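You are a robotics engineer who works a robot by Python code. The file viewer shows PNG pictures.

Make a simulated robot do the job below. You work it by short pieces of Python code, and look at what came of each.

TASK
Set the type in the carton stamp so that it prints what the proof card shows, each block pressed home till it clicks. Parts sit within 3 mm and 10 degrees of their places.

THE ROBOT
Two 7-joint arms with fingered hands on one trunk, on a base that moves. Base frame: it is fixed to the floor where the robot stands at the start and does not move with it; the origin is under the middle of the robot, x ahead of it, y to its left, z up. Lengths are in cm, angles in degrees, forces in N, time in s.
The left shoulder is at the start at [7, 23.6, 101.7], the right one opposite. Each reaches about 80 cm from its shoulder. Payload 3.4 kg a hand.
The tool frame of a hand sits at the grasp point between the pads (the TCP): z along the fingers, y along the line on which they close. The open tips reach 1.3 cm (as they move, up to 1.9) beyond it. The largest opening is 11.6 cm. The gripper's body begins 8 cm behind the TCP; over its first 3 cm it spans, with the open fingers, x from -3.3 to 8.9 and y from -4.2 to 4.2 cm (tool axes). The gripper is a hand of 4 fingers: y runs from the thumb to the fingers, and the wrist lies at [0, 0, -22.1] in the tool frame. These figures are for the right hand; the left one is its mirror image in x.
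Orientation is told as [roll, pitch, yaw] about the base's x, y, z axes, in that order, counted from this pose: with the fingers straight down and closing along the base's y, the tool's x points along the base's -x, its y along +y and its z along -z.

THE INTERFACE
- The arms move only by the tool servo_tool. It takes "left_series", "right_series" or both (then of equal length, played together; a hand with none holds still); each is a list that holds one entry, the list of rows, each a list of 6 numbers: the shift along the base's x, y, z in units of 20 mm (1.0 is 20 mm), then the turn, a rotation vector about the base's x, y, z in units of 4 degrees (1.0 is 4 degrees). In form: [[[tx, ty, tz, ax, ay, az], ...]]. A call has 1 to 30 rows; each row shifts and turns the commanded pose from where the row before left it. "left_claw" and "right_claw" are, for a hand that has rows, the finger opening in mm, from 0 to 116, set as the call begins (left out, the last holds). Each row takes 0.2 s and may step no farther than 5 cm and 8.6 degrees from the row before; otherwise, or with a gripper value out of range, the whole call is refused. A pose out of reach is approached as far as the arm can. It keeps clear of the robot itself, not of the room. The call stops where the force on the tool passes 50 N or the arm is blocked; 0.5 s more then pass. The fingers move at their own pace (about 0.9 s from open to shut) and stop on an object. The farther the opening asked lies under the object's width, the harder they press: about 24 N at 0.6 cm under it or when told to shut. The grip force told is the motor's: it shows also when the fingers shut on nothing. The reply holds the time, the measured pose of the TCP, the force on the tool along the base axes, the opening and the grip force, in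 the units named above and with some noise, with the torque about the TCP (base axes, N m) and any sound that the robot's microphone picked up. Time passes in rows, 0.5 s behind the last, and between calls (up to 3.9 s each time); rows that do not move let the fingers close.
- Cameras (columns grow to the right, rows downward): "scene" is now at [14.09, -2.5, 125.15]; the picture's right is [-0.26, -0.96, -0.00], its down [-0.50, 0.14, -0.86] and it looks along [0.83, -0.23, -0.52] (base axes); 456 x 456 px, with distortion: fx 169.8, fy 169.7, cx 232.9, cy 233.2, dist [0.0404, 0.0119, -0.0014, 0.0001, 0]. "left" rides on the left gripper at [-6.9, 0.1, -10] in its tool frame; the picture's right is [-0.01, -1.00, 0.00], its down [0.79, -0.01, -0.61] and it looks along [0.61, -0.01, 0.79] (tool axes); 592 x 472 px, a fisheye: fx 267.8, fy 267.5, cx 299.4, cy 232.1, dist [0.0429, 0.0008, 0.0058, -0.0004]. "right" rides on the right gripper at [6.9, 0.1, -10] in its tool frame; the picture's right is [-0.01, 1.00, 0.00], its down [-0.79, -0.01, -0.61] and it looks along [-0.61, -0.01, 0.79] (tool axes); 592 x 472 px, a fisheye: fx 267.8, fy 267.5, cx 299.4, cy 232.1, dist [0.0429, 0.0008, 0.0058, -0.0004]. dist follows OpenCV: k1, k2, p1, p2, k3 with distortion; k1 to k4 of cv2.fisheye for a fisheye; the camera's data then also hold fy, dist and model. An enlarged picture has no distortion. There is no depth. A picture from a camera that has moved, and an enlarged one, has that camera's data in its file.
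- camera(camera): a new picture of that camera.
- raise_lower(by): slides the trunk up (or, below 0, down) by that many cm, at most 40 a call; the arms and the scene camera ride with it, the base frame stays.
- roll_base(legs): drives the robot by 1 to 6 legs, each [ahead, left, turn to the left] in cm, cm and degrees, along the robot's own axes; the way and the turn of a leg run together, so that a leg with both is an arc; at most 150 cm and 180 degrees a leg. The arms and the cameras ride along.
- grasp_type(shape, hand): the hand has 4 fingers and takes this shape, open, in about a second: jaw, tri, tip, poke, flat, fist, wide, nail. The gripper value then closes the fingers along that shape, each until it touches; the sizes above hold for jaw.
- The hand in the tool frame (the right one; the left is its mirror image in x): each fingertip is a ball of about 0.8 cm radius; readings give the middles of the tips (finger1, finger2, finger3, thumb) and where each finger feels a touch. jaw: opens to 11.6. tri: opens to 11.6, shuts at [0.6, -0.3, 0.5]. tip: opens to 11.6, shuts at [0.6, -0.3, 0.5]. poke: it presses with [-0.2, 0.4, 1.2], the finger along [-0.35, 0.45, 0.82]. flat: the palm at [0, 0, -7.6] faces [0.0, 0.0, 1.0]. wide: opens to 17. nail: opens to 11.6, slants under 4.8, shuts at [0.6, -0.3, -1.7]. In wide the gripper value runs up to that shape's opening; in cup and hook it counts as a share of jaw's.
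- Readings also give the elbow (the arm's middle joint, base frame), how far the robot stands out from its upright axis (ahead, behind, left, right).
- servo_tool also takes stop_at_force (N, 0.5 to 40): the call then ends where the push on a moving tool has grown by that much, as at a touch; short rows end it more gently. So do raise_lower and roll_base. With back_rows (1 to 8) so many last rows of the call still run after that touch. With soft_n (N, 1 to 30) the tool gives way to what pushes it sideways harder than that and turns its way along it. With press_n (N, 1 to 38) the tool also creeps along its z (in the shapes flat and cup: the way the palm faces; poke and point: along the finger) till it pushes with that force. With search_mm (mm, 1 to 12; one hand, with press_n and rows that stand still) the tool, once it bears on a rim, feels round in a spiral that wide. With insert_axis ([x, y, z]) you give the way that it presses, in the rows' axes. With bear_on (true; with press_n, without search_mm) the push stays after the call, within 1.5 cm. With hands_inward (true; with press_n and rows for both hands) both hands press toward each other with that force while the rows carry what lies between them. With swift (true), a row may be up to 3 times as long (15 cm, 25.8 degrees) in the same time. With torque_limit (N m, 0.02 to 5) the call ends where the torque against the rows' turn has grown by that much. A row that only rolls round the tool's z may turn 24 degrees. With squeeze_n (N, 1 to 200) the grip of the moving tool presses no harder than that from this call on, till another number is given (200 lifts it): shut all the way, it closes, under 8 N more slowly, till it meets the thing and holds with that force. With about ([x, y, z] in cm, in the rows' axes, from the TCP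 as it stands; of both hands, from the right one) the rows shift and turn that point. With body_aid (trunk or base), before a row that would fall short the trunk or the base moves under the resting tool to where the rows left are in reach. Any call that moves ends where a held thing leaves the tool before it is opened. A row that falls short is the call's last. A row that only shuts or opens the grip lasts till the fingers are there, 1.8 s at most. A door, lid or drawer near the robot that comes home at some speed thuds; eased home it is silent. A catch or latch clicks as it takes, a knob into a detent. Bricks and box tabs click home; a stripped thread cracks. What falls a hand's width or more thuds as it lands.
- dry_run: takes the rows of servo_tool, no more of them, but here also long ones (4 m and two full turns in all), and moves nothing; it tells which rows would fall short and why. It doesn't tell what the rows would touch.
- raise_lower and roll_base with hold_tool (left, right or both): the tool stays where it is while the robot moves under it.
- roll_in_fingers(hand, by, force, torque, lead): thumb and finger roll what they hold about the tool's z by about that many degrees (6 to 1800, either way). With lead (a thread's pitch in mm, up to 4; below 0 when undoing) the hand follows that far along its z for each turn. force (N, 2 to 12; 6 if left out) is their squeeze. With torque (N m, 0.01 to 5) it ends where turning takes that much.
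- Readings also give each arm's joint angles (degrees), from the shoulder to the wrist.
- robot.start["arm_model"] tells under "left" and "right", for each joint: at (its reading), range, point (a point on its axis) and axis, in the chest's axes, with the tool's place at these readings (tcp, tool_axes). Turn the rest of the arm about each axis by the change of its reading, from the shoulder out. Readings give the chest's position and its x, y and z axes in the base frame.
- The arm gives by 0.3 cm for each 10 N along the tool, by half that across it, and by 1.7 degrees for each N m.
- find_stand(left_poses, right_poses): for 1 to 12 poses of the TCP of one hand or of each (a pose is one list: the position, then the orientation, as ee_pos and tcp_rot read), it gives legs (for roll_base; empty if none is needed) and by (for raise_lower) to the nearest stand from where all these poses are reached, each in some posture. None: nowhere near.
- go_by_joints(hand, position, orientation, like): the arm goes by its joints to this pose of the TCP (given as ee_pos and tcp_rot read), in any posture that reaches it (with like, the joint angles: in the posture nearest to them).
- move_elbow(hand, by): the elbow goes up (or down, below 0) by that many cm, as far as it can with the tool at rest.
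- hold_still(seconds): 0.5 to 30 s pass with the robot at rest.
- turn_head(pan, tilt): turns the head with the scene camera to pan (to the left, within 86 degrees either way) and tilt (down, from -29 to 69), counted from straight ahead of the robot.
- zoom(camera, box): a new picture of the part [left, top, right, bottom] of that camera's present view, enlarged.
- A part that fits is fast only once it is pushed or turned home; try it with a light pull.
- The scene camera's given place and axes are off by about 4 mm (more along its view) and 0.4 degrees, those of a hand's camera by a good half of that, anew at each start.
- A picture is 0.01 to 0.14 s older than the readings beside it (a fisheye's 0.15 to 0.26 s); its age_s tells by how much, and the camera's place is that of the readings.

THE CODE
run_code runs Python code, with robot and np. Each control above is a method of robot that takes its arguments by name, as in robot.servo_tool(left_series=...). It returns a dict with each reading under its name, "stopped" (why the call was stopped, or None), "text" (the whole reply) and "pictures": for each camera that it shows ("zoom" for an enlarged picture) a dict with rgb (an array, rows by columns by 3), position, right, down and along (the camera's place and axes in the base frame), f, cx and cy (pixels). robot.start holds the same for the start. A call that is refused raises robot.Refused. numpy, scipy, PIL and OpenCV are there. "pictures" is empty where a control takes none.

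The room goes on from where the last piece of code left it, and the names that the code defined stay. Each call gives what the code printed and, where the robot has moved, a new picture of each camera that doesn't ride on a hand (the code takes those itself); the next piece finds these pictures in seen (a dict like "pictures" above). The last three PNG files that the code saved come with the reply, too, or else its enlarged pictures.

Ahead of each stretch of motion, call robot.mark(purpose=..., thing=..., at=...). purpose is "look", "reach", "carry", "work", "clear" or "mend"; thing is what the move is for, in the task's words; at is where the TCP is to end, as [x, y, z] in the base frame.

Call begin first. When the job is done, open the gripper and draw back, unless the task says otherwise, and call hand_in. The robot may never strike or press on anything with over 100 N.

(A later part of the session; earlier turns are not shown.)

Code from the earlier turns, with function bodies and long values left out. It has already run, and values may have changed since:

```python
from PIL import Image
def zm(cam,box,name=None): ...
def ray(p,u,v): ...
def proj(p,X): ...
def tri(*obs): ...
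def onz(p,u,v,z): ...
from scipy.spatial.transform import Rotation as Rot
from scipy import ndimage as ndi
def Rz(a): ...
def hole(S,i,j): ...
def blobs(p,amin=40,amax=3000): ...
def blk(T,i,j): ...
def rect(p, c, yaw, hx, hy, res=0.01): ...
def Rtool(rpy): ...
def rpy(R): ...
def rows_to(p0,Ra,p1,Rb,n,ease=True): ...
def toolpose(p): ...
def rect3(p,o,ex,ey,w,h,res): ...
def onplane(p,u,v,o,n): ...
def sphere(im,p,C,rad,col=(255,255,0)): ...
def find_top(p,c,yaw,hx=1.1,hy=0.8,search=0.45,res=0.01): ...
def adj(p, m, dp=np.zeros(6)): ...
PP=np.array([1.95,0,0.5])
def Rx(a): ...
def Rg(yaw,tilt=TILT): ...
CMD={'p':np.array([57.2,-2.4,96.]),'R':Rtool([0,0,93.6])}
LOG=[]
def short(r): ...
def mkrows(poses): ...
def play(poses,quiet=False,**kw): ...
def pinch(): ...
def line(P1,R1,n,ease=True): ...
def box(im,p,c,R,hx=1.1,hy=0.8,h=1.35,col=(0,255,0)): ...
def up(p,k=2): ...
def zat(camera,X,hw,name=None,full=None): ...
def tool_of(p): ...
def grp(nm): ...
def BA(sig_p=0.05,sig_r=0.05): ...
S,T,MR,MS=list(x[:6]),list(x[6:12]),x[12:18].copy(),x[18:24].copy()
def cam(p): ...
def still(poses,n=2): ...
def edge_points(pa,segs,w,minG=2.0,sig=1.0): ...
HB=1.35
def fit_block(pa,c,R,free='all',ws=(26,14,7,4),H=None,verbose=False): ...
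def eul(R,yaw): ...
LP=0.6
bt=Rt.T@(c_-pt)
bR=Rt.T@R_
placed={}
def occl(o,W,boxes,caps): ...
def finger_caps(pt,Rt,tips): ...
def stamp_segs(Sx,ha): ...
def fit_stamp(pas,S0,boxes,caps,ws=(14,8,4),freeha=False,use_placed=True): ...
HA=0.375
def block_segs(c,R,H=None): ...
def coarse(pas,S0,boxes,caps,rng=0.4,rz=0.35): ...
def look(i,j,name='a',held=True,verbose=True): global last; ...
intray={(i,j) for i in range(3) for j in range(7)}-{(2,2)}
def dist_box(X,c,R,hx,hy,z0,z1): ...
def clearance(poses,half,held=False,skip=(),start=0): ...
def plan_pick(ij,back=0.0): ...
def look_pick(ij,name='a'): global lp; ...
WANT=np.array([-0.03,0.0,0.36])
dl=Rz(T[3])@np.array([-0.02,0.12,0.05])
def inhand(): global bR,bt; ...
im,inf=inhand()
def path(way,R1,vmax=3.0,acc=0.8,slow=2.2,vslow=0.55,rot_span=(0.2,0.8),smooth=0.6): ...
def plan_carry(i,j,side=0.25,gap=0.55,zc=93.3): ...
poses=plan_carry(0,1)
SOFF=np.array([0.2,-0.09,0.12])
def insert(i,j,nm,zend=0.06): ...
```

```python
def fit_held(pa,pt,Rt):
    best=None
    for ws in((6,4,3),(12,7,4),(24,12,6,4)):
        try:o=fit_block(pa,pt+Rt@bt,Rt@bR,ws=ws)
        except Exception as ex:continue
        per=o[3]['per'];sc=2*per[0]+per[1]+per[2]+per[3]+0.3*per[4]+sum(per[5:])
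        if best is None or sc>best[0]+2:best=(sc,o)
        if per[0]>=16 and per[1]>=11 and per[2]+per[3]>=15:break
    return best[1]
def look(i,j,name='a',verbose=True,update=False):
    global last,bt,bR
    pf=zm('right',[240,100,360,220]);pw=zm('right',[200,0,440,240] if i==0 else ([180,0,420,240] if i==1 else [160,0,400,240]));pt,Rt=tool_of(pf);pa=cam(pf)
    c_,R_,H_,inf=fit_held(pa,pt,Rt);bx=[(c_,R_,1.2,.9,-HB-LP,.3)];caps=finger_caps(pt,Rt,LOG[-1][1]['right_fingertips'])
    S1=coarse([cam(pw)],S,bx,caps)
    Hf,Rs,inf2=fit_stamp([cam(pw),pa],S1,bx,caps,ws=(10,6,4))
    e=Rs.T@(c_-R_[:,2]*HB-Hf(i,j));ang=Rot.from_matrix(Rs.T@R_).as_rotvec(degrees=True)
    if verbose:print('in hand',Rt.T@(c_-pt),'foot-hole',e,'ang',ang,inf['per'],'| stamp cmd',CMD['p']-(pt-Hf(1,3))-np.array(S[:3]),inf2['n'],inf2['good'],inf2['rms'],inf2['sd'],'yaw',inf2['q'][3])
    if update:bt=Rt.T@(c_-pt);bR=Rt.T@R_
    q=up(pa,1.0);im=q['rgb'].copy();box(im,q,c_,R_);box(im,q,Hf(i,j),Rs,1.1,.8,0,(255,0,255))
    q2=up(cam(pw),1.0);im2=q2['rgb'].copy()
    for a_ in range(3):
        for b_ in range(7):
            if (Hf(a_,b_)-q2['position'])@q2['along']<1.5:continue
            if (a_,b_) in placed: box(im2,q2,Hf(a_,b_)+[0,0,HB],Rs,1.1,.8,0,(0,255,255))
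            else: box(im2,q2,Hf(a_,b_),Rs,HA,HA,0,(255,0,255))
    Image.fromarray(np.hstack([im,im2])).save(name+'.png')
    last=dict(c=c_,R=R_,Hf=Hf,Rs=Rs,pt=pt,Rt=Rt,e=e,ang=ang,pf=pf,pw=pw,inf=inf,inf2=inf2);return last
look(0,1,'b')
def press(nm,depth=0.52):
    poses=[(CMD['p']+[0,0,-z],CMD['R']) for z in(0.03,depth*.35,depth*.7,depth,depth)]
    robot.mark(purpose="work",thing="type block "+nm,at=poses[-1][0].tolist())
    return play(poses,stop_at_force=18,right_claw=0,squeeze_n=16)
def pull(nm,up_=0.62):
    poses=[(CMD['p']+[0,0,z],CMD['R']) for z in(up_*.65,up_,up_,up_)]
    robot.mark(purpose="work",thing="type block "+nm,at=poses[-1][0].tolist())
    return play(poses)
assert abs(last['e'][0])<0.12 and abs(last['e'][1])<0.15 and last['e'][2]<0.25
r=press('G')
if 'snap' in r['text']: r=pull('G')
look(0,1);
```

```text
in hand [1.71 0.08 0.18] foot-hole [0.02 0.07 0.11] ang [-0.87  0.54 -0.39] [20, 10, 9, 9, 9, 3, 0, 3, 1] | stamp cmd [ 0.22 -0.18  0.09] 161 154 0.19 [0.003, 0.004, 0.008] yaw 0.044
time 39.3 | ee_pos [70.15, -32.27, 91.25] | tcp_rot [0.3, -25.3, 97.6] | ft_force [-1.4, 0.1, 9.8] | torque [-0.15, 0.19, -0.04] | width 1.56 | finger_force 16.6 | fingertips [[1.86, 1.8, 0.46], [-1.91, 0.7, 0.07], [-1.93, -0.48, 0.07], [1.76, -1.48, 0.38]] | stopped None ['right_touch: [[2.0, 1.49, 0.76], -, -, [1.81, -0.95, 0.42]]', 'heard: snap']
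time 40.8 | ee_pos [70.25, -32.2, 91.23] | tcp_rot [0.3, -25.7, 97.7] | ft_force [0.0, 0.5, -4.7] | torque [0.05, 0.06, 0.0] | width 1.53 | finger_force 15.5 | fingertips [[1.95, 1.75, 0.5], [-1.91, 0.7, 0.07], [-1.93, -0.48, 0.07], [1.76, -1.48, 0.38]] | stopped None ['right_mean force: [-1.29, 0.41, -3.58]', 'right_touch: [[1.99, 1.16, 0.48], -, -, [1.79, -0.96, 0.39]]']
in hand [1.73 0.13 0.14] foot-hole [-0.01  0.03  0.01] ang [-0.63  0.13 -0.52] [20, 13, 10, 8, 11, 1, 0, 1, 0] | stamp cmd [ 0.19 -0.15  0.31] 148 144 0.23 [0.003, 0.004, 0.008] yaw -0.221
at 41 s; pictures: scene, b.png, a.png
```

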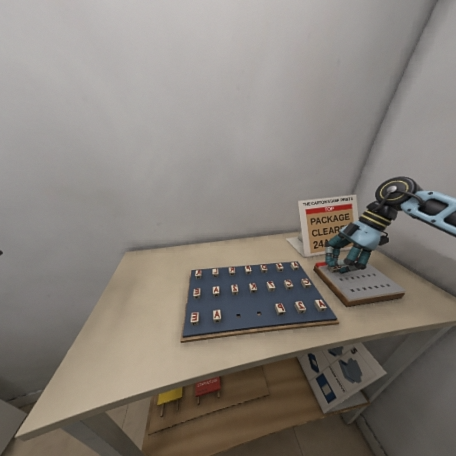

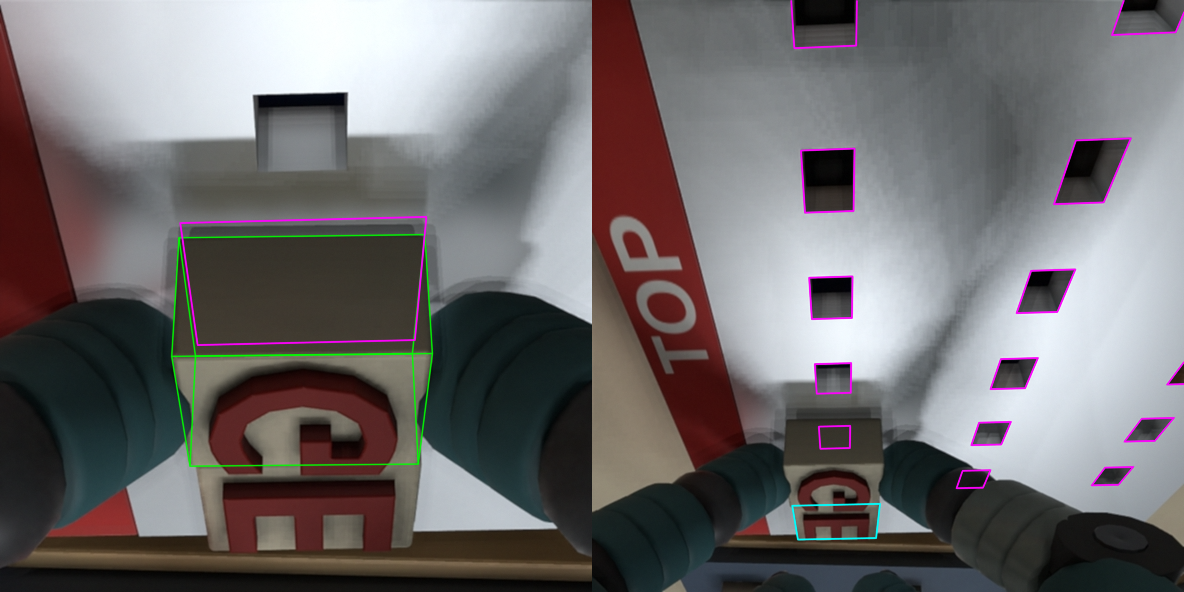

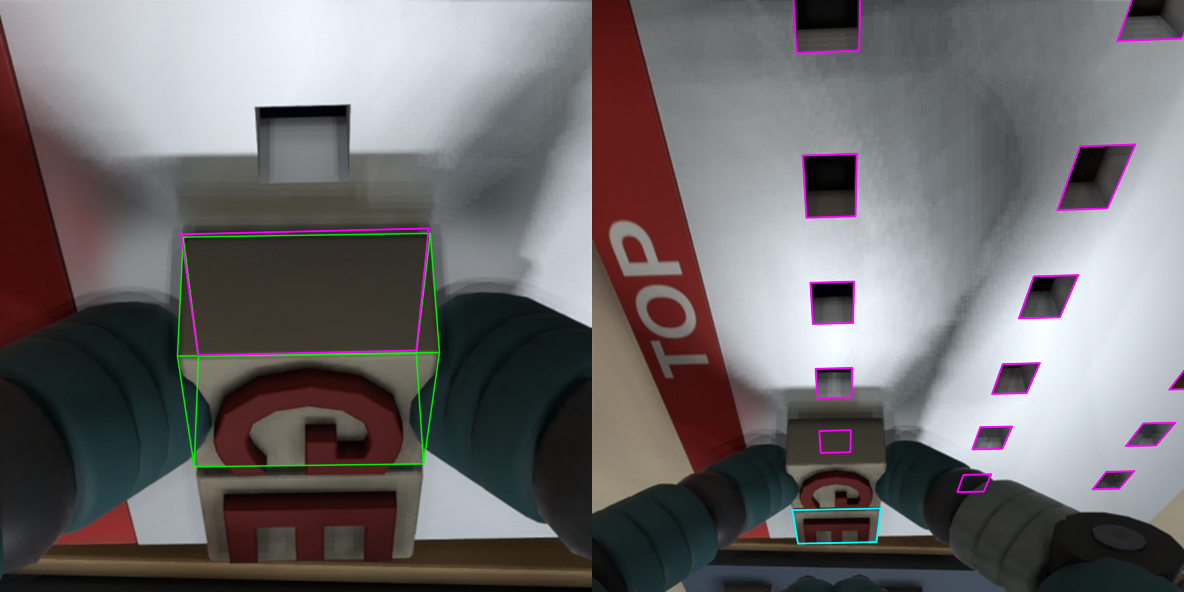

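```python
placed[(0,1)]='G'
TOFF=np.array([0.2,-0.25,0.0]);HOV=0.9
TRAY={(i,j):ch for i,row in enumerate(["RLRPD4A","EA2K7CC","EAEGP2A"]) for j,ch in enumerate(row)}
LINES=["PACKAGE","CLEARED","24APR27"]
def plan_pick(ij,back=0.0):
    p0=pinch();g=blk(T,*ij)+TOFF+[0,0,HOV-WANT[2]];sh=Rz(S[3])@[-back,0,0]
    first=[(CMD['p']+sh*0.7+[0,0,-0.1],CMD['R']),(CMD['p']+sh+[0,0,0.05],CMD['R'])]
    keep=dict(CMD);CMD['p']=first[-1][0]
    ps=path([p0+sh+[0,0,3.1],g+[0,0,2.9],g],Rg(T[3]),slow=1.5)
    CMD.update(keep);return still(first+ps,1)
def look_pick(ij,h,name='p'):
    global lp
    pf=zm('right',[235,100,365,230]);pt,Rt=tool_of(pf);pa=cam(pf);best=None
    for dy,dx in((0,0),(-0.25,0),(0.25,0),(0,.2),(0,-.2)):
        try:o=fit_block(pa,pt+Rt@PP+[dx,dy,h],Rz(T[3]),ws=(28,14,7,4))
        except Exception:continue
        per=o[3]['per'];sc=per[0]+per[1]+per[2]+per[3]+sum(per[5:])+.3*per[4]
        if best is None or sc>best[0]:best=(sc,o)
        if per[0]>=17 and per[1]>=12 and per[2]+per[3]>=16:break
    c_,R_,H_,inf=best[1]
    rel=Rz(T[3]).T@(c_-pt-Rt@PP);ang=eul(R_,T[3]);print('block-pinch',rel,'ang',ang,inf['per'],'tray cmd',pinch()+Rz(T[3])@rel-blk(T,*ij))
    im=pa['rgb'].copy();box(im,pa,c_,R_);Image.fromarray(im).save(name+'.png');lp=dict(rel=rel,ang=ang,inf=inf,im=im,sc=best[0]);return lp
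def brief(r,tag):
    t=[l for l in r['text'].split('\n') if l.startswith(('heard','right_touch','right_mean'))]
    print(f"[{tag}] t={r['time']} F={r['right_ft_force']} w={r['right_width']} grip={r['right_finger_force']} stop={r['stopped']}",t)
def reach(ij,back=0.0,claw=33):
    nm="type block "+TRAY[ij];poses=plan_pick(ij,back);cl_=clearance(poses,2.45,start=3);assert cl_[0]>0.15 or back,cl_
    robot.mark(purpose="reach",thing=nm,at=poses[-1][0].tolist())
    r=play(poses,quiet=True,right_claw=claw);brief(r,'reach');assert not r['stopped']
    look_pick(ij,WANT[2]-HOV)
def grab(ij):
    nm="type block "+TRAY[ij]
    assert lp['sc']>50 and np.abs(lp['rel'][:2]).max()<0.5 and abs(lp['rel'][2]-(WANT[2]-HOV))<0.35 and np.abs(lp['ang']).max()<5,'pick fit'
    dl=Rz(T[3])@(lp['rel']-WANT);poses=[(CMD['p']+dl*[a,a,b],CMD['R']) for a,b in((.7,.35),(1,.8),(1,1))]
    robot.mark(purpose="reach",thing=nm,at=poses[-1][0].tolist())
    r=play(poses,quiet=True);brief(r,'down');assert not r['stopped'] and abs(r['right_ft_force'][2])<5
    r=play([poses[-1]],quiet=True,right_claw=15);brief(r,'close')
    intray.discard(ij);im,inf=inhand();Image.fromarray(np.hstack([lp['im'],im])).save('p.png')
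    assert np.abs(bt-[1.77,0.08,0.17]).max()<0.25 and inf['good']>55,'grip'
def carry(i,j,**kw):
    nm="type block "+LINES[i][6-j];poses=plan_carry(i,j,side=0.25 if j else 0,**kw);cl_=clearance(poses,1.75,held=True);print(cl_);assert cl_[0]>0.2,cl_
    robot.mark(purpose="carry",thing=nm,at=poses[-1][0].tolist())
    r=play(poses,quiet=True);brief(r,'carry');assert not r['stopped']
    look(i,j,'h',update=True)
def seat(i,j):
    nm=LINES[i][6-j];L=last
    assert L['inf2']['good']>30 and L['inf']['good']>50 and np.abs(L['ang']).max()<3.5 and np.abs(L['e'][:2]).max()<0.55 and 0.8<L['e'][2]<1.5,'hover fit'
    r=insert(i,j,nm);look(i,j,'h')
    assert abs(last['e'][0])<0.12 and abs(last['e'][1])<0.16 and last['e'][2]<0.25 and not r['stopped'],'not in'
    r=press(nm);assert 'snap' in r['text'],'no click'
    r=pull(nm);look(i,j,'e')
    assert last['e'][2]<0.08 and r['right_ft_force'][2]<-1,'pull'
    placed[(i,j)]=nm
def do(ij,i,j,back=0.0):
    assert TRAY[ij]==LINES[i][6-j] and ij in intray
    print('==',TRAY[ij],ij,'->',(i,j));reach(ij,back);grab(ij);carry(i,j);seat(i,j)
do((2,6),0,2)
```

```text
== A (2, 6) -> (0, 2)
[reach] t=44.4 F=[0.7, -0.5, 0.0] w=3.32 grip=0.1 stop=None []
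block-pinch [ 0.08  0.16 -0.67] ang [-0.67  0.09  0.27] [20, 9, 10, 10, 23, 3, 3, 3, 3] tray cmd [ 0.27 -0.09 -0.13]
[down] t=45.4 F=[-0.3, 0.4, 2.6] w=3.37 grip=0.0 stop=None ['right_touch: [[2.3, 2.68, 1.35], -, -, -]']
[close] t=47.1 F=[-1.0, -0.2, 3.4] w=1.7 grip=10.8 stop=None ['right_mean force: [-1.31, -0.07, 3.84]', 'right_touch: [[1.94, 1.34, 0.55], -, -, [1.98, -1.01, 0.26]]']
in hand [ 1.83  0.11 -0.01] ang [-0.41 -0.95  0.08] 78 0.33
(0.32, ('T', (2, 5)), 0)
[carry] t=50.5 F=[0.3, 1.1, 0.0] w=1.58 grip=3.1 stop=None ['right_touch: [[1.86, 1.16, 0.54], -, -, [1.88, -1.05, 0.47]]']
in hand [1.83 0.08 0.13] foot-hole [ 0.   -0.09  1.12] ang [ 0.07  0.1  -0.01] [13, 11, 10, 9, 16, 3, 0, 3, 0] | stamp cmd [ 0.23 -0.18  0.02] 178 174 0.24 [0.004, 0.005, 0.008] yaw -0.161
time 52.6 | ee_pos [70.38, -33.92, 91.47] | tcp_rot [0.9, -25.2, 97.8] | ft_force [-0.7, 0.0, 0.0] | torque [-0.07, -0.02, -0.02] | width 1.64 | finger_force 2.8 | fingertips [[1.97, 1.77, 0.51], [-1.88, 1.13, 0.25], [-1.94, -0.95, 0.36], [1.76, -1.62, 0.42]] | stopped None ['right_touch: [[1.94, 1.18, 0.49], -, -, [1.77, -1.07, 0.39]]']
in hand [1.82 0.09 0.08] foot-hole [ 0.02 -0.    0.1 ] ang [-0.91  0.18  0.32] [20, 11, 10, 10, 20, 3, 0, 3, 0] | stamp cmd [ 0.2  -0.2   0.03] 154 149 0.27 [0.003, 0.004, 0.006] yaw -0.275
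time 53.8 | ee_pos [70.32, -33.89, 91.23] | tcp_rot [1.0, -25.0, 97.8] | ft_force [-0.3, 0.5, 10.1] | torque [-0.2, 0.13, 0.0] | width 1.59 | finger_force 16.0 | fingertips [[1.85, 1.73, 0.39], [-1.93, 0.64, 0.08], [-1.88, -0.44, 0.03], [1.83, -1.52, 0.35]] | stopped None ['right_touch: [[2.0, 1.43, 0.81], -, -, [1.97, -1.06, 0.48]]', 'heard: snap']
time 55.0 | ee_pos [70.46, -33.86, 91.41] | tcp_rot [0.8, -25.4, 97.9] | ft_force [0.6, 0.4, 0.6] | torque [-0.01, 0.01, -0.02] | width 1.56 | finger_force 7.3 | fingertips [[1.87, 1.77, 0.45], [-1.93, 0.64, 0.08], [-1.87, -0.58, 0.05], [1.88, -1.54, 0.35]] | stopped None ['right_mean force: [-0.2, 0.47, -1.28]', 'right_touch: [[1.9, 1.23, 0.58], -, -, [1.91, -0.96, 0.42]]', 'heard: pop']
in hand [1.84 0.07 0.03] foot-hole [-0.01  0.01  0.23] ang [ 0.03  0.64 -0.51] [20, 9, 9, 9, 17, 3, 0, 3, 0] | stamp cmd [ 0.24 -0.23  0.03] 162 157 0.26 [0.003, 0.005, 0.006] yaw -0.24
Traceback (most recent call last):
  File "code41", line 57, in <module>
    do((2,6),0,2)
    ~~^^^^^^^^^^^
  File "code41", line 56, in do
    print('==',TRAY[ij],ij,'->',(i,j));reach(ij,back);grab(ij);carry(i,j);seat(i,j)
                                                                          ~~~~^^^^^
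  File "code41", line 52, in seat
    assert last['e'][2]<0.08 and r['right_ft_force'][2]<-1,'pull'
           ^^^^^^^^^^^^^^^^^^^^^^^^^^^^^^^^^^^^^^^^^^^^^^^
AssertionError: pull
at 55 s; pictures: scene, p.png, h.png, e.png
```

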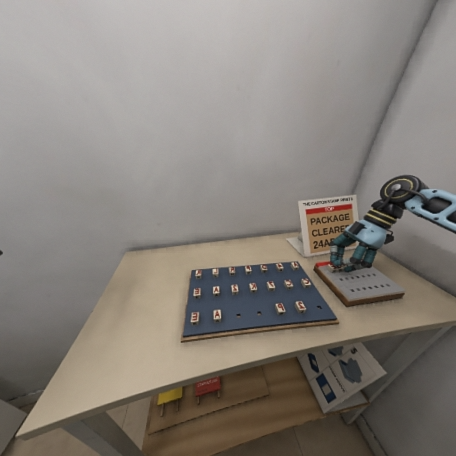

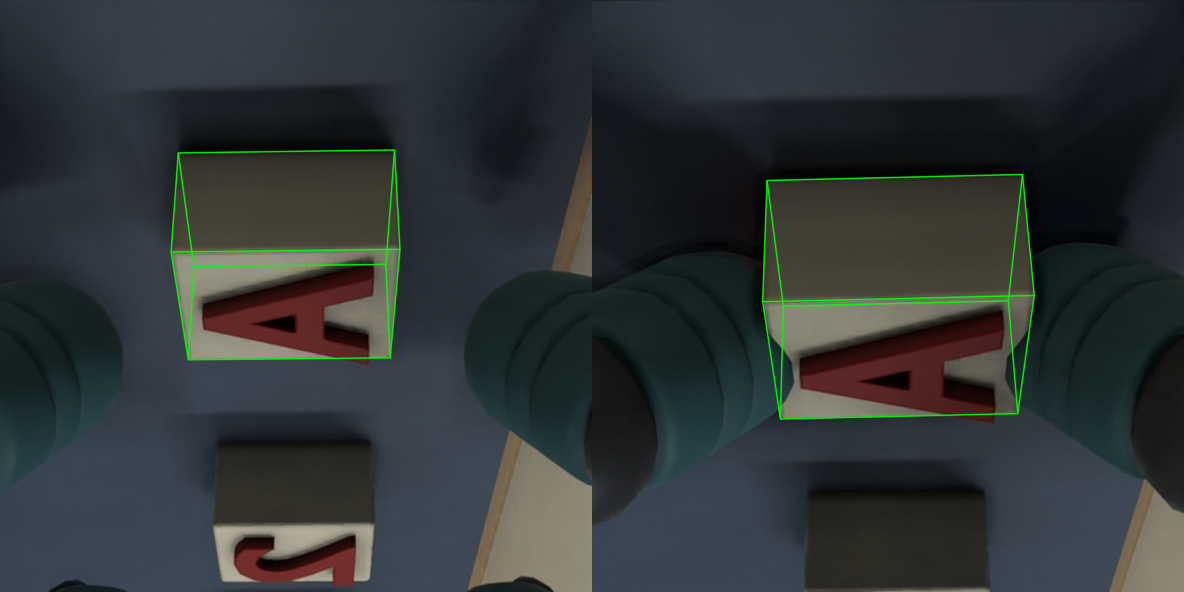

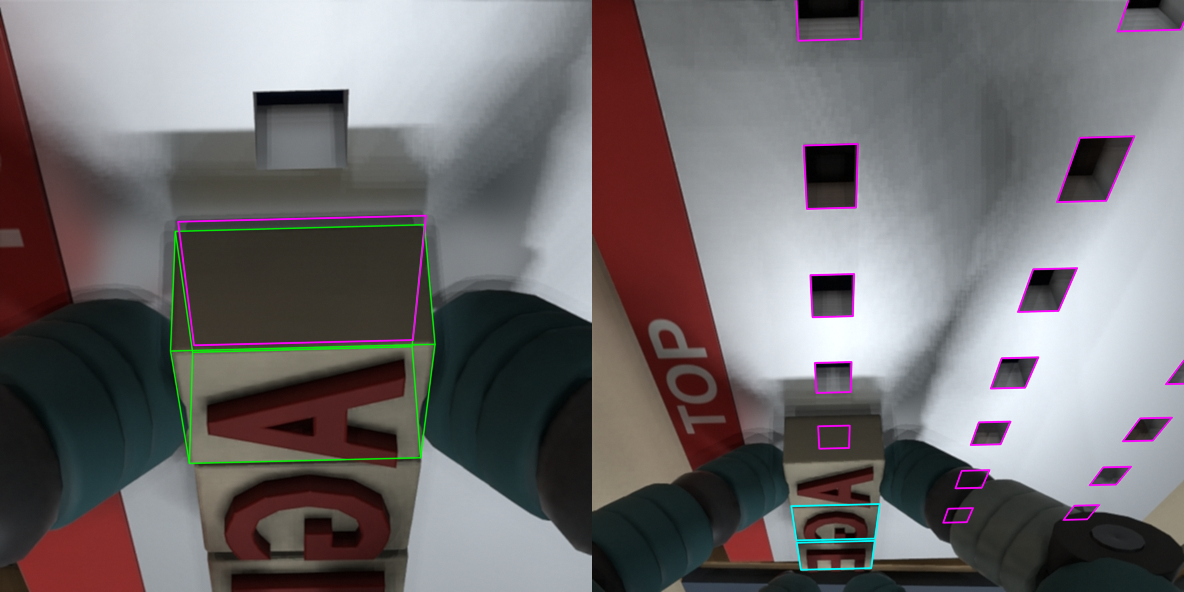

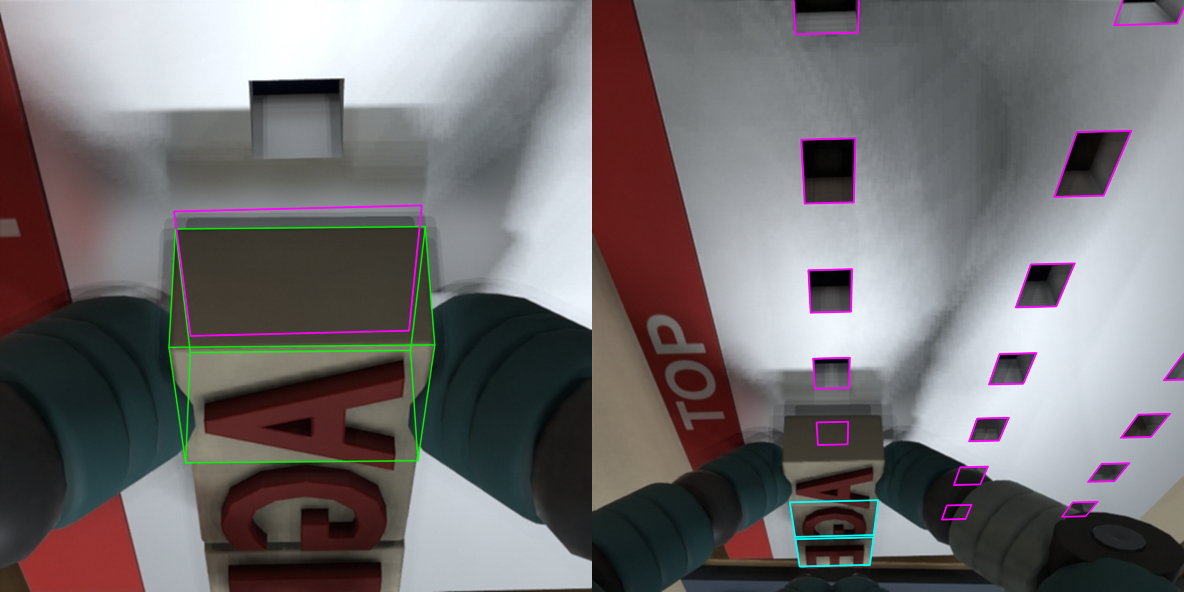

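```python
WANT=np.array([-0.03,0.0,0.30])
poses=still([(CMD['p']+[0,0,z],CMD['R']) for z in(0.3,0.6,0.75)],1)
robot.mark(purpose="mend",thing="type block A",at=poses[-1][0].tolist())
r=play(poses,quiet=True);brief(r,'lift');look(0,2,'h',update=True)
def insert(i,j,nm,zend=0.06,purpose='carry'):
    L=last;peg=L['c']-L['R'][:,2]*(HB+LP*0.7);e=peg-L['Hf'](i,j);dxy=-e*[1,1,0];h=L['e'][2]
    zs=[h-0.08,h-0.2,0.62,0.42,0.24,zend];zs[1]=max(zs[1],0.78);zs[0]=max(zs[0],zs[1])
    poses=[(CMD['p']+dxy*k+[0,0,z-h],CMD['R']) for k,z in zip([.7,1,1,1,1,1],zs)]
    robot.mark(purpose=purpose,thing="type block "+nm,at=poses[-1][0].tolist())
    r=play(still(poses,1),quiet=True,stop_at_force=3);brief(r,'insert');return r
def press(nm,depth=0.52,purpose='work'):
    poses=[(CMD['p']+[0,0,-z],CMD['R']) for z in(0.03,depth*.35,depth*.7,depth,depth)]
    robot.mark(purpose=purpose,thing="type block "+nm,at=poses[-1][0].tolist())
    r=play(poses,quiet=True,stop_at_force=18,right_claw=0,squeeze_n=16);brief(r,'press');return r
def pull(nm,F):
    up_=float(np.clip(F,6,13))/23+0.075
    poses=[(CMD['p']+[0,0,z],CMD['R']) for z in(up_*.65,up_,up_,up_)]
    robot.mark(purpose="work",thing="type block "+nm,at=poses[-1][0].tolist())
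    r=play(poses,quiet=True);brief(r,'pull %.2f'%up_);return r
L=last;assert np.abs(L['ang']).max()<3.5 and np.abs(L['e'][:2]).max()<0.3
r=insert(0,2,'A',purpose='mend');look(0,2,'h')
assert abs(last['e'][0])<0.12 and abs(last['e'][1])<0.16 and last['e'][2]<0.25 and not r['stopped'],'not in'
r=press('A',purpose='mend');assert 'snap' in r['text']
r=pull('A',r['right_ft_force'][2]);look(0,2,'e');
```

```text
[lift] t=55.9 F=[0.7, -0.1, 0.6] w=1.57 grip=6.9 stop=None ['right_touch: [[1.95, 1.19, 0.54], -, -, [1.85, -0.97, 0.4]]']
in hand [1.83 0.06 0.07] foot-hole [-0.02 -0.01  0.74] ang [-0.53  0.85 -0.58] [14, 10, 9, 9, 17, 3, 0, 3, 0] | stamp cmd [ 0.26 -0.21  0.25] 175 170 0.26 [0.004, 0.005, 0.007] yaw -0.196
[insert] t=57.5 F=[0.0, -0.1, -0.2] w=1.56 grip=7.3 stop=None ['right_touch: [[1.91, 1.21, 0.46], -, -, [1.91, -0.98, 0.35]]']
in hand [1.84 0.06 0.05] foot-hole [0.03 0.04 0.36] ang [-0.62  1.21 -0.53] [20, 9, 9, 9, 18, 3, 0, 3, 0] | stamp cmd [ 0.22 -0.25 -0.04] 163 158 0.26 [0.004, 0.005, 0.007] yaw -0.278
Traceback (most recent call last):
  File "code42", line 22, in <module>
    assert abs(last['e'][0])<0.12 and abs(last['e'][1])<0.16 and last['e'][2]<0.25 and not r['stopped'],'not in'
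           ^^^^^^^^^^^^^^^^^^^^^^^^^^^^^^^^^^^^^^^^^^^^^^^^^^^^^^^^^^^^^^^^^^^^^^^^^^^^^^^^^^^^^^^^^^^^
AssertionError: not in
at 58 s; pictures: scene, h.png
```

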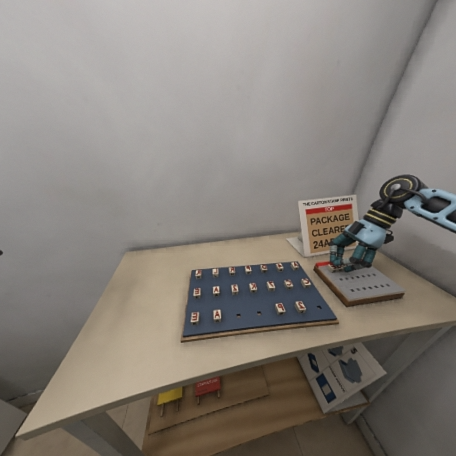

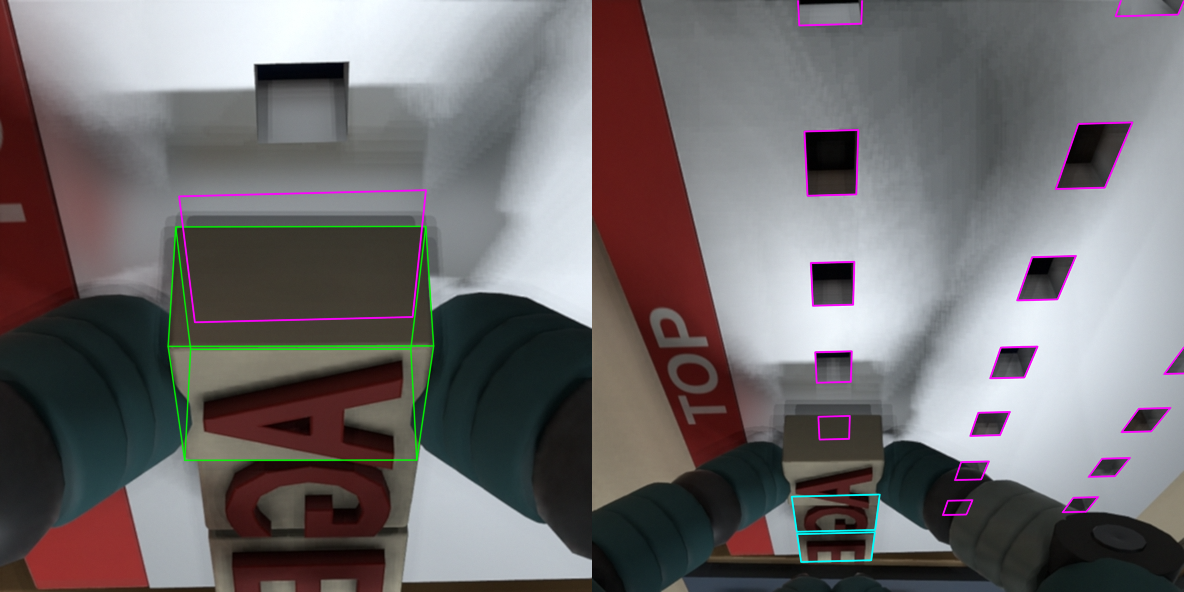

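```python
def pull(nm,F):
    up_=float(np.clip(F,6,13))/23+0.07
    poses=[(CMD['p']+[0,0,z],CMD['R']) for z in(up_*.7,up_,up_,up_,up_)]
    robot.mark(purpose="work",thing="type block "+nm,at=poses[-1][0].tolist())
    r=play(poses,quiet=True);brief(r,'pull %.2f'%up_);return r
def press(nm,depth=0.5,purpose='work'):
    poses=[(CMD['p']+[0,0,-z],CMD['R']) for z in(0.03,depth*.35,depth*.7,depth)]
    robot.mark(purpose=purpose,thing="type block "+nm,at=poses[-1][0].tolist())
    r=play(poses,quiet=True,stop_at_force=18,right_claw=0,squeeze_n=16);brief(r,'press');return r
r=press('A',0.72,purpose='mend');assert 'snap' in r['text']
r=pull('A',r['right_ft_force'][2]);look(0,2,'e');
```

```text
[press] t=59.0 F=[-1.3, -0.4, 11.8] w=1.59 grip=15.8 stop=None ['right_touch: [[1.94, 1.51, 0.82], -, -, [1.88, -1.07, 0.59]]', 'heard: snap']
[pull 0.58] t=60.6 F=[-1.1, 0.5, -2.9] w=1.48 grip=15.9 stop=None ['right_mean force: [-0.77, 1.23, -2.01]', 'right_touch: [[1.9, 1.27, 0.46], -, -, [1.96, -1.05, 0.38]]']
in hand [1.83 0.14 0.05] foot-hole [-0.01  0.03  0.01] ang [-0.63  0.35 -0.18] [20, 10, 10, 10, 19, 2, 0, 2, 0] | stamp cmd [ 0.22 -0.24  0.17] 157 151 0.25 [0.003, 0.005, 0.006] yaw -0.172
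at 61 s; pictures: scene, e.png
```

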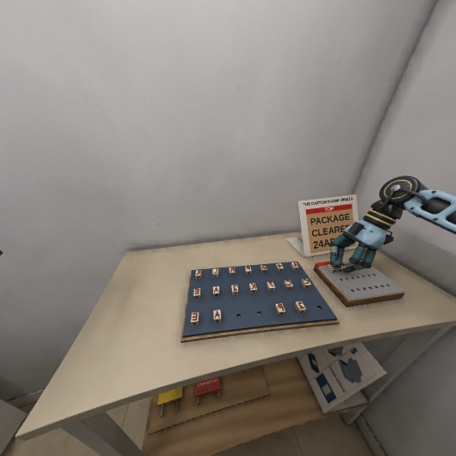

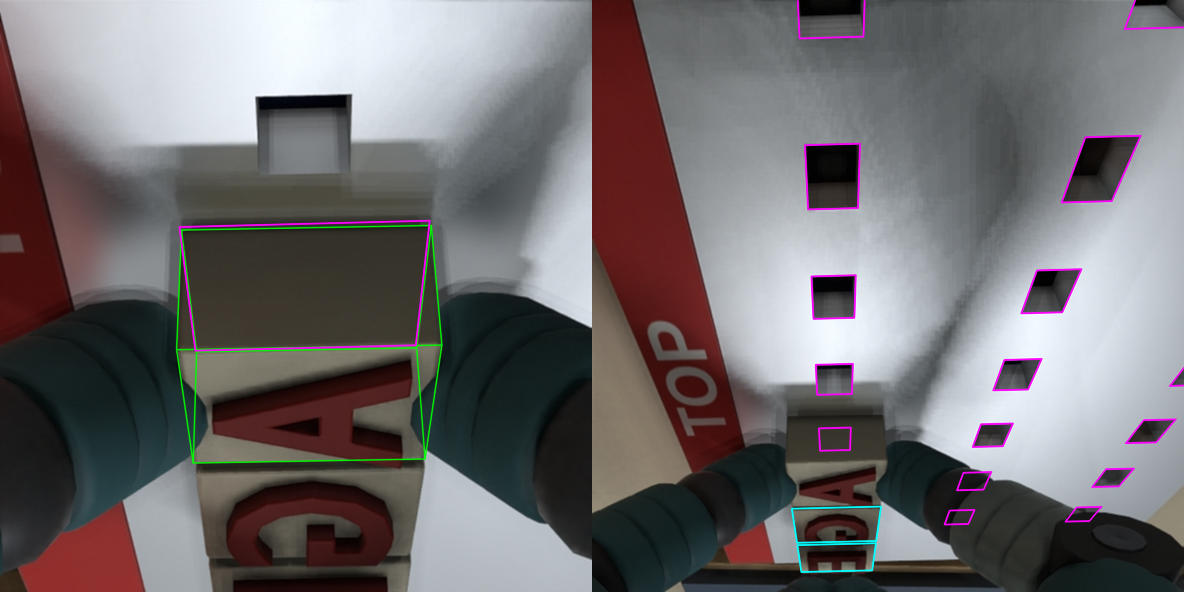

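```python
placed[(0,2)]='A';SOFF=np.array([0.22,-0.2,0.1]);TOFF=np.array([0.22,-0.2,0.0])
def plan_pick(ij,back=0.0):
    p0=pinch();g=blk(T,*ij)+TOFF+[0,0,HOV-WANT[2]];sh=Rz(S[3])@[-back,0,0]
    first=[(CMD['p']+sh*0.7+[0,0,-0.05],CMD['R']),(CMD['p']+sh+[0,0,0.1],CMD['R'])]
    keep=dict(CMD);CMD['p']=first[-1][0]
    ps=path([p0+sh+[0,0,3.1],g+[0,0,2.9],g],Rg(T[3]),slow=1.0,vslow=0.6)
    CMD.update(keep);return still(first+ps,3)
def plan_carry(i,j,side=0.25,gap=0.55,zc=93.3):
    Rgoal=Rz(S[3])@bR.T
    dv=Rot.from_matrix(Rgoal@Rg(S[3]).T).as_rotvec(degrees=True);Rgoal=Rot.from_rotvec(np.clip(dv,-3,3),degrees=True).as_matrix()@Rg(S[3])
    top=hole(S,i,j)+SOFF+[0,0,HB+LP+gap]+Rz(S[3])@[0,-side,0];hov=top-Rgoal@bt+Rgoal@PP
    p0=pinch();w2=hov+Rz(S[3])@[0,-0.25 if side else 0,0];w2[2]=zc
    return still(path([p0+[0,0,3.9],w2,hov],Rgoal,slow=1.2,vslow=0.6),3)
def insert(i,j,nm,zend=0.08,purpose='carry'):
    L=last;peg=L['c']-L['R'][:,2]*(HB+LP*0.7);e=peg-L['Hf'](i,j);dxy=-e*[1,1,0];h=L['e'][2]
    zs=[h-0.08,h-0.2,0.62,0.38,0.16,zend];zs[1]=max(zs[1],0.78);zs[0]=max(zs[0],zs[1])
    poses=[(CMD['p']+dxy*k+[0,0,z-h],CMD['R']) for k,z in zip([.7,1,1,1,1,1],zs)]
    robot.mark(purpose=purpose,thing="type block "+nm,at=poses[-1][0].tolist())
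    r=play(poses,quiet=True,stop_at_force=3);brief(r,'insert');return r
def seat(i,j):
    nm=LINES[i][6-j];L=last
    assert L['inf2']['good']>30 and L['inf']['good']>50 and np.abs(L['ang']).max()<3.5 and np.abs(L['e'][:2]).max()<0.55 and 0.8<L['e'][2]<1.5,'hover fit'
    r=insert(i,j,nm);look(i,j,'h')
    assert abs(last['e'][0])<0.12 and abs(last['e'][1])<0.16 and last['e'][2]<0.3 and not r['stopped'],'not in'
    r=press(nm,0.42+max(last['e'][2],0.05));assert 'snap' in r['text'],'no click'
    r=pull(nm,r['right_ft_force'][2]);look(i,j,'e')
    assert last['e'][2]<0.07 and 'pop' not in r['text'],'pull'
    placed[(i,j)]=nm
do((1,3),0,3)
```

```text
== K (1, 3) -> (0, 3)
[reach] t=66.0 F=[0.6, -1.2, 0.2] w=3.16 grip=0.1 stop=None ['right_mean force: [0.0, -0.04, -0.04]']
block-pinch [ 0.    0.01 -0.56] ang [-0.45  0.19  0.39] [20, 12, 10, 9, 23, 3, 3, 3, 3] tray cmd [ 0.22 -0.19  0.04]
[down] t=67.7 F=[0.5, -0.1, 0.3] w=3.16 grip=0.1 stop=None []
[close] t=69.1 F=[0.1, -0.2, 0.6] w=1.67 grip=9.7 stop=None ['right_mean force: [-0.27, 0.04, -0.11]', 'right_touch: [[1.9, 1.24, 0.4], -, -, [1.94, -0.94, 0.39]]']
in hand [1.77 0.07 0.1 ] ang [-0.5  -0.7  -0.38] 85 0.34
(0.37, ('S', (0, 2)), 18)
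[carry] t=75.1 F=[0.0, -0.5, 0.1] w=1.53 grip=5.2 stop=None ['right_mean force: [0.15, 0.0, -0.13]', 'right_touch: [[1.88, 1.09, 0.48], -, -, [1.85, -1.09, 0.51]]']
in hand [1.77 0.02 0.18] foot-hole [-0.06 -0.25  1.07] ang [-0.03  1.42  0.84] [13, 12, 9, 9, 19, 2, 0, 2, 0] | stamp cmd [ 0.28 -0.14  0.11] 192 176 0.23 [0.004, 0.006, 0.007] yaw -0.262
[insert] t=76.9 F=[0.0, -0.7, 0.7] w=1.72 grip=7.8 stop=None ['right_touch: [[1.9, 1.08, 0.45], -, -, [1.89, -1.11, 0.5]]']
in hand [1.76 0.01 0.17] foot-hole [0.02 0.01 0.11] ang [-0.41  0.85  0.61] [20, 13, 10, 9, 22, 2, 0, 2, 0] | stamp cmd [ 0.3  -0.15  0.09] 144 142 0.24 [0.005, 0.005, 0.007] yaw -0.283
[press] t=78.0 F=[0.1, -1.5, 6.8] w=1.52 grip=15.9 stop=None ['right_touch: [[1.89, 1.26, 0.39], -, -, [1.89, -1.15, 0.53]]', 'heard: snap']
[pull 0.37] t=79.1 F=[-0.1, 0.7, 0.7] w=1.51 grip=16.1 stop=None ['right_mean force: [-0.64, 0.1, 0.96]', 'right_touch: [[1.87, 1.24, 0.36], -, -, [1.77, -0.98, 0.36]]']
in hand [1.76 0.07 0.13] foot-hole [-0.02  0.04  0.  ] ang [-0.58  0.47  0.96] [20, 11, 9, 10, 22, 2, 1, 2, 0] | stamp cmd [ 0.3  -0.2   0.07] 142 140 0.25 [0.004, 0.006, 0.007] yaw -0.199
at 79 s; pictures: scene, p.png, h.png, e.png
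```

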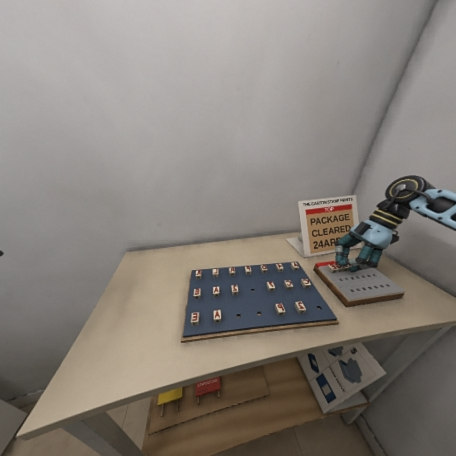

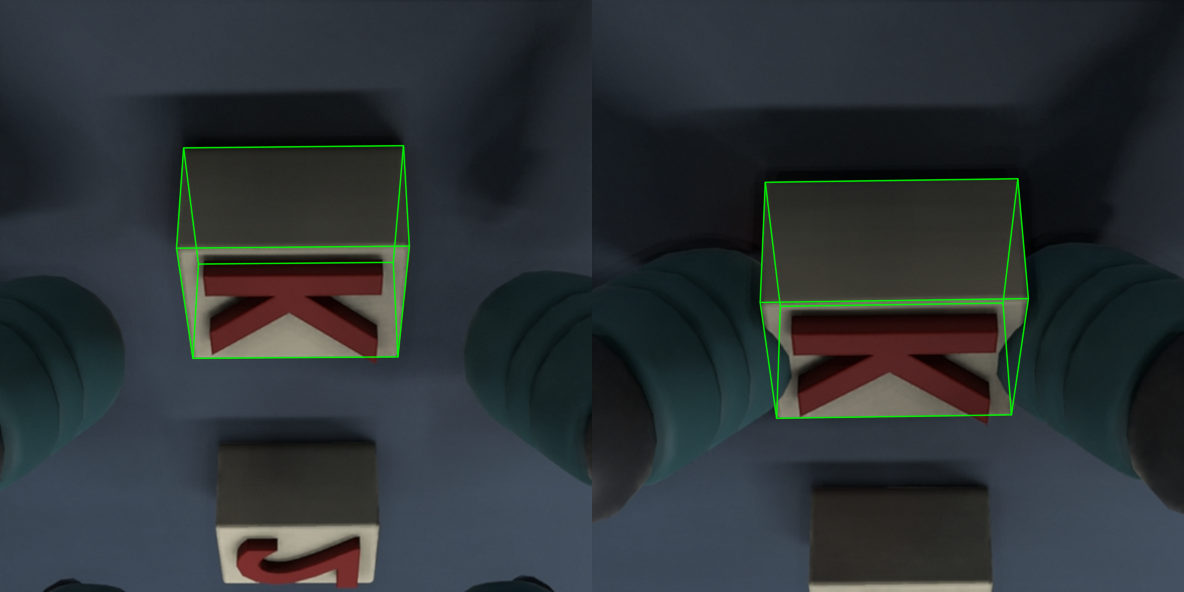

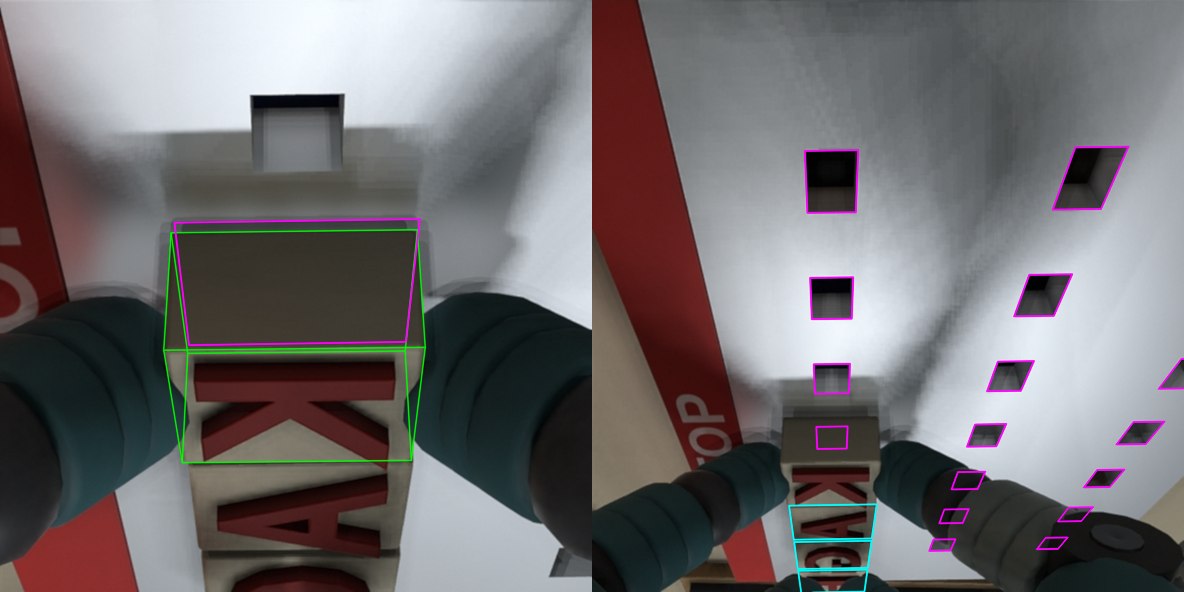

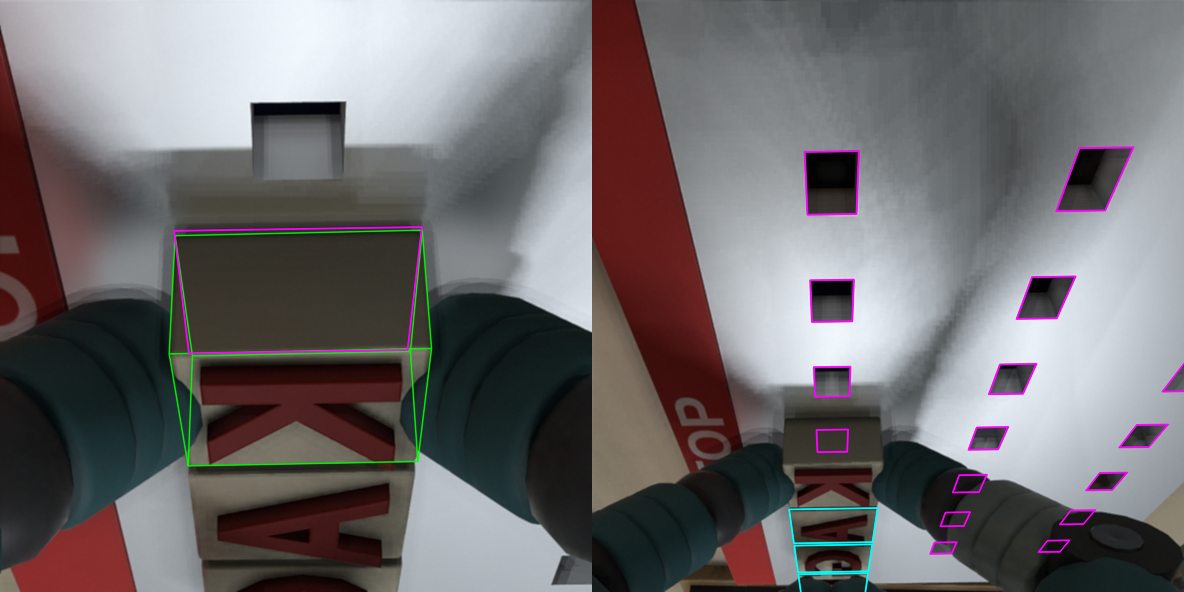

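```python
def meanF(r):
    for l in r['text'].split('\n'):
        if l.startswith('right_mean force'): return np.array(eval(l.split(':')[1]))
    return np.array(r['right_ft_force'])
robot.mark(purpose="work",thing="type block K",at=(CMD['p']+[0,0,0.12]).tolist())
r=play(still([(CMD['p']+[0,0,0.12],CMD['R'])],3),quiet=True);brief(r,'pull');assert 'pop' not in r['text']
def press(nm,depth=0.5,purpose='work'):
    poses=[(CMD['p']+[0,0,-z],CMD['R']) for z in(0.03,depth*.4,depth*.8,depth,depth,depth,depth)]
    robot.mark(purpose=purpose,thing="type block "+nm,at=poses[-1][0].tolist())
    r=play(poses,quiet=True,stop_at_force=18,right_claw=0,squeeze_n=16);brief(r,'press');return r
def seat(i,j):
    nm=LINES[i][6-j];L=last
    assert L['inf2']['good']>30 and L['inf']['good']>50 and np.abs(L['ang']).max()<3.5 and np.abs(L['e'][:2]).max()<0.55 and 0.8<L['e'][2]<1.5,'hover fit'
    r=insert(i,j,nm);look(i,j,'h')
    assert abs(last['e'][0])<0.12 and abs(last['e'][1])<0.16 and last['e'][2]<0.3 and not r['stopped'],'not in'
    r=press(nm,0.40+max(last['e'][2],0.05));assert 'snap' in r['text'],'no click'
    r=pull(nm,0.5*(meanF(r)[2]+r['right_ft_force'][2])+0.6);look(i,j,'e')
    assert last['e'][2]<0.07 and 'pop' not in r['text'],'pull'
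    placed[(i,j)]=nm
SOFF=np.array([0.28,-0.17,0.1])
do((1,6),0,4)
do((0,6),0,5)
```

```text
[pull] t=80.0 F=[-0.9, 0.7, -2.3] w=1.48 grip=15.8 stop=None ['right_mean force: [-0.51, 0.98, -2.28]', 'right_touch: [[1.93, 1.16, 0.5], -, -, [1.93, -1.01, 0.38]]']
== C (1, 6) -> (0, 4)
[reach] t=84.4 F=[-0.6, 0.2, -0.1] w=3.36 grip=0.1 stop=None ['right_mean force: [-0.07, 0.2, 0.07]']
block-pinch [ 0.06 -0.02 -0.6 ] ang [-0.61 -0.02  0.29] [20, 12, 10, 10, 17, 3, 3, 3, 3] tray cmd [ 0.28 -0.22 -0.  ]
[down] t=85.4 F=[-0.2, 0.0, 0.6] w=3.36 grip=0.0 stop=None []
[close] t=87.1 F=[0.4, 0.4, -0.8] w=1.66 grip=9.7 stop=None ['right_mean force: [0.11, 0.11, -0.01]', 'right_touch: [[1.91, 1.27, 0.36], -, -, [1.88, -0.95, 0.44]]']
in hand [1.82 0.05 0.11] ang [-0.51 -0.88 -0.37] 73 0.34
(0.37, ('S', (0, 3)), 13)
[carry] t=91.1 F=[-0.1, -0.1, 0.2] w=1.45 grip=3.6 stop=None ['right_mean force: [0.01, -0.21, -0.14]', 'right_touch: [[1.91, 1.08, 0.54], -, -, [1.81, -1.14, 0.55]]']
in hand [1.82 0.02 0.18] foot-hole [ 0.05 -0.3   1.04] ang [-0.04  0.82  0.82] [14, 10, 10, 10, 14, 3, 0, 2, 0] | stamp cmd [ 0.23 -0.09  0.15] 171 159 0.36 [0.007, 0.009, 0.012] yaw -0.21
[insert] t=93.0 F=[-0.3, 0.6, -0.4] w=1.58 grip=7.4 stop=None ['right_touch: [[1.93, 1.09, 0.54], -, -, [1.94, -1.16, 0.53]]']
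in hand [1.82 0.01 0.18] foot-hole [0.   0.06 0.16] ang [-1.4   0.88  0.96] [20, 10, 9, 9, 15, 3, 0, 3, 0] | stamp cmd [ 0.27 -0.19  0.07] 132 126 0.23 [0.007, 0.008, 0.01] yaw -0.17
[press] t=94.5 F=[-0.4, -2.1, 12.0] w=1.48 grip=16.0 stop=None ['right_mean force: [0.61, -2.36, 9.74]', 'right_touch: [[1.92, 1.19, 0.46], -, -, [1.9, -1.06, 0.51]]', 'heard: snap']
[pull 0.57] t=95.6 F=[1.0, -2.5, -2.3] w=1.47 grip=16.4 stop=None ['right_mean force: [-0.55, -1.69, -1.5]', 'right_touch: [[1.92, 1.22, 0.36], -, -, [1.88, -0.98, 0.36]]']
in hand [1.85 0.05 0.13] foot-hole [-0.01  0.02  0.02] ang [-0.65  0.25  1.01] [20, 12, 8, 9, 15, 2, 0, 2, 1] | stamp cmd [ 0.25 -0.16  0.24] 131 128 0.22 [0.007, 0.008, 0.01] yaw -0.284
== A (0, 6) -> (0, 5)
[reach] t=100.2 F=[0.1, 0.3, 0.3] w=3.32 grip=0.0 stop=None ['right_mean force: [0.09, -0.06, 0.02]']
block-pinch [ 0.07  0.03 -0.56] ang [-0.45  0.08  0.2 ] [20, 9, 10, 9, 22, 3, 3, 3, 3] tray cmd [ 0.29 -0.16  0.04]
[down] t=101.2 F=[-0.2, 0.0, 0.3] w=3.32 grip=0.1 stop=None []
[close] t=102.6 F=[-0.9, 1.0, 0.1] w=1.7 grip=10.2 stop=None ['right_mean force: [0.19, 0.16, 0.05]', 'right_touch: [[1.94, 1.01, 0.49], -, -, [1.97, -1.11, 0.4]]']
in hand [ 1.8  -0.02  0.17] ang [-0.44 -0.82 -0.24] 76 0.33
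(0.37, ('S', (0, 4)), 14)
[carry] t=106.8 F=[0.0, 0.7, -0.7] w=1.7 grip=5.8 stop=None ['right_mean force: [0.19, -0.05, -0.4]', 'right_touch: [[1.9, 1.06, 0.49], -, -, [1.93, -1.1, 0.47]]']
in hand [ 1.8  -0.03  0.29] foot-hole [ 0.02 -0.14  1.04] ang [-0.14  0.53  0.5 ] [14, 11, 10, 9, 14, 2, 0, 2, 0] | stamp cmd [ 0.27 -0.22  0.11] 162 145 0.29 [0.007, 0.011, 0.011] yaw -0.178
[insert] t=108.7 F=[0.2, 0.1, 0.9] w=1.64 grip=3.6 stop=None ['right_touch: [[1.85, 1.06, 0.53], -, -, [1.92, -1.07, 0.49]]']
in hand [ 1.8  -0.01  0.25] foot-hole [0.02 0.   0.12] ang [0.12 0.63 0.73] [20, 9, 10, 10, 19, 2, 0, 2, 0] | stamp cmd [ 0.25 -0.23  0.11] 111 107 0.28 [0.01, 0.011, 0.013] yaw -0.326
[press] t=110.4 F=[1.8, 1.1, 6.9] w=1.64 grip=16.1 stop=None ['right_mean force: [1.28, 0.45, 6.87]', 'right_touch: [[1.89, 1.08, 0.45], -, -, [1.85, -1.05, 0.36]]', 'heard: snap']
[pull 0.40] t=111.5 F=[3.4, 0.7, -0.5] w=1.64 grip=16.0 stop=None ['right_mean force: [1.54, 1.92, 0.24]', 'right_touch: [[1.87, 1.11, 0.56], -, -, [1.85, -1.19, 0.36]]']
in hand [ 1.79 -0.01  0.18] foot-hole [-0.01  0.03  0.01] ang [-0.49  0.21  0.36] [19, 9, 9, 9, 20, 1, 0, 1, 0] | stamp cmd [ 0.29 -0.29  0.16] 107 102 0.24 [0.01, 0.011, 0.013] yaw -0.158
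at 112 s; pictures: scene, p.png, h.png, e.png
```

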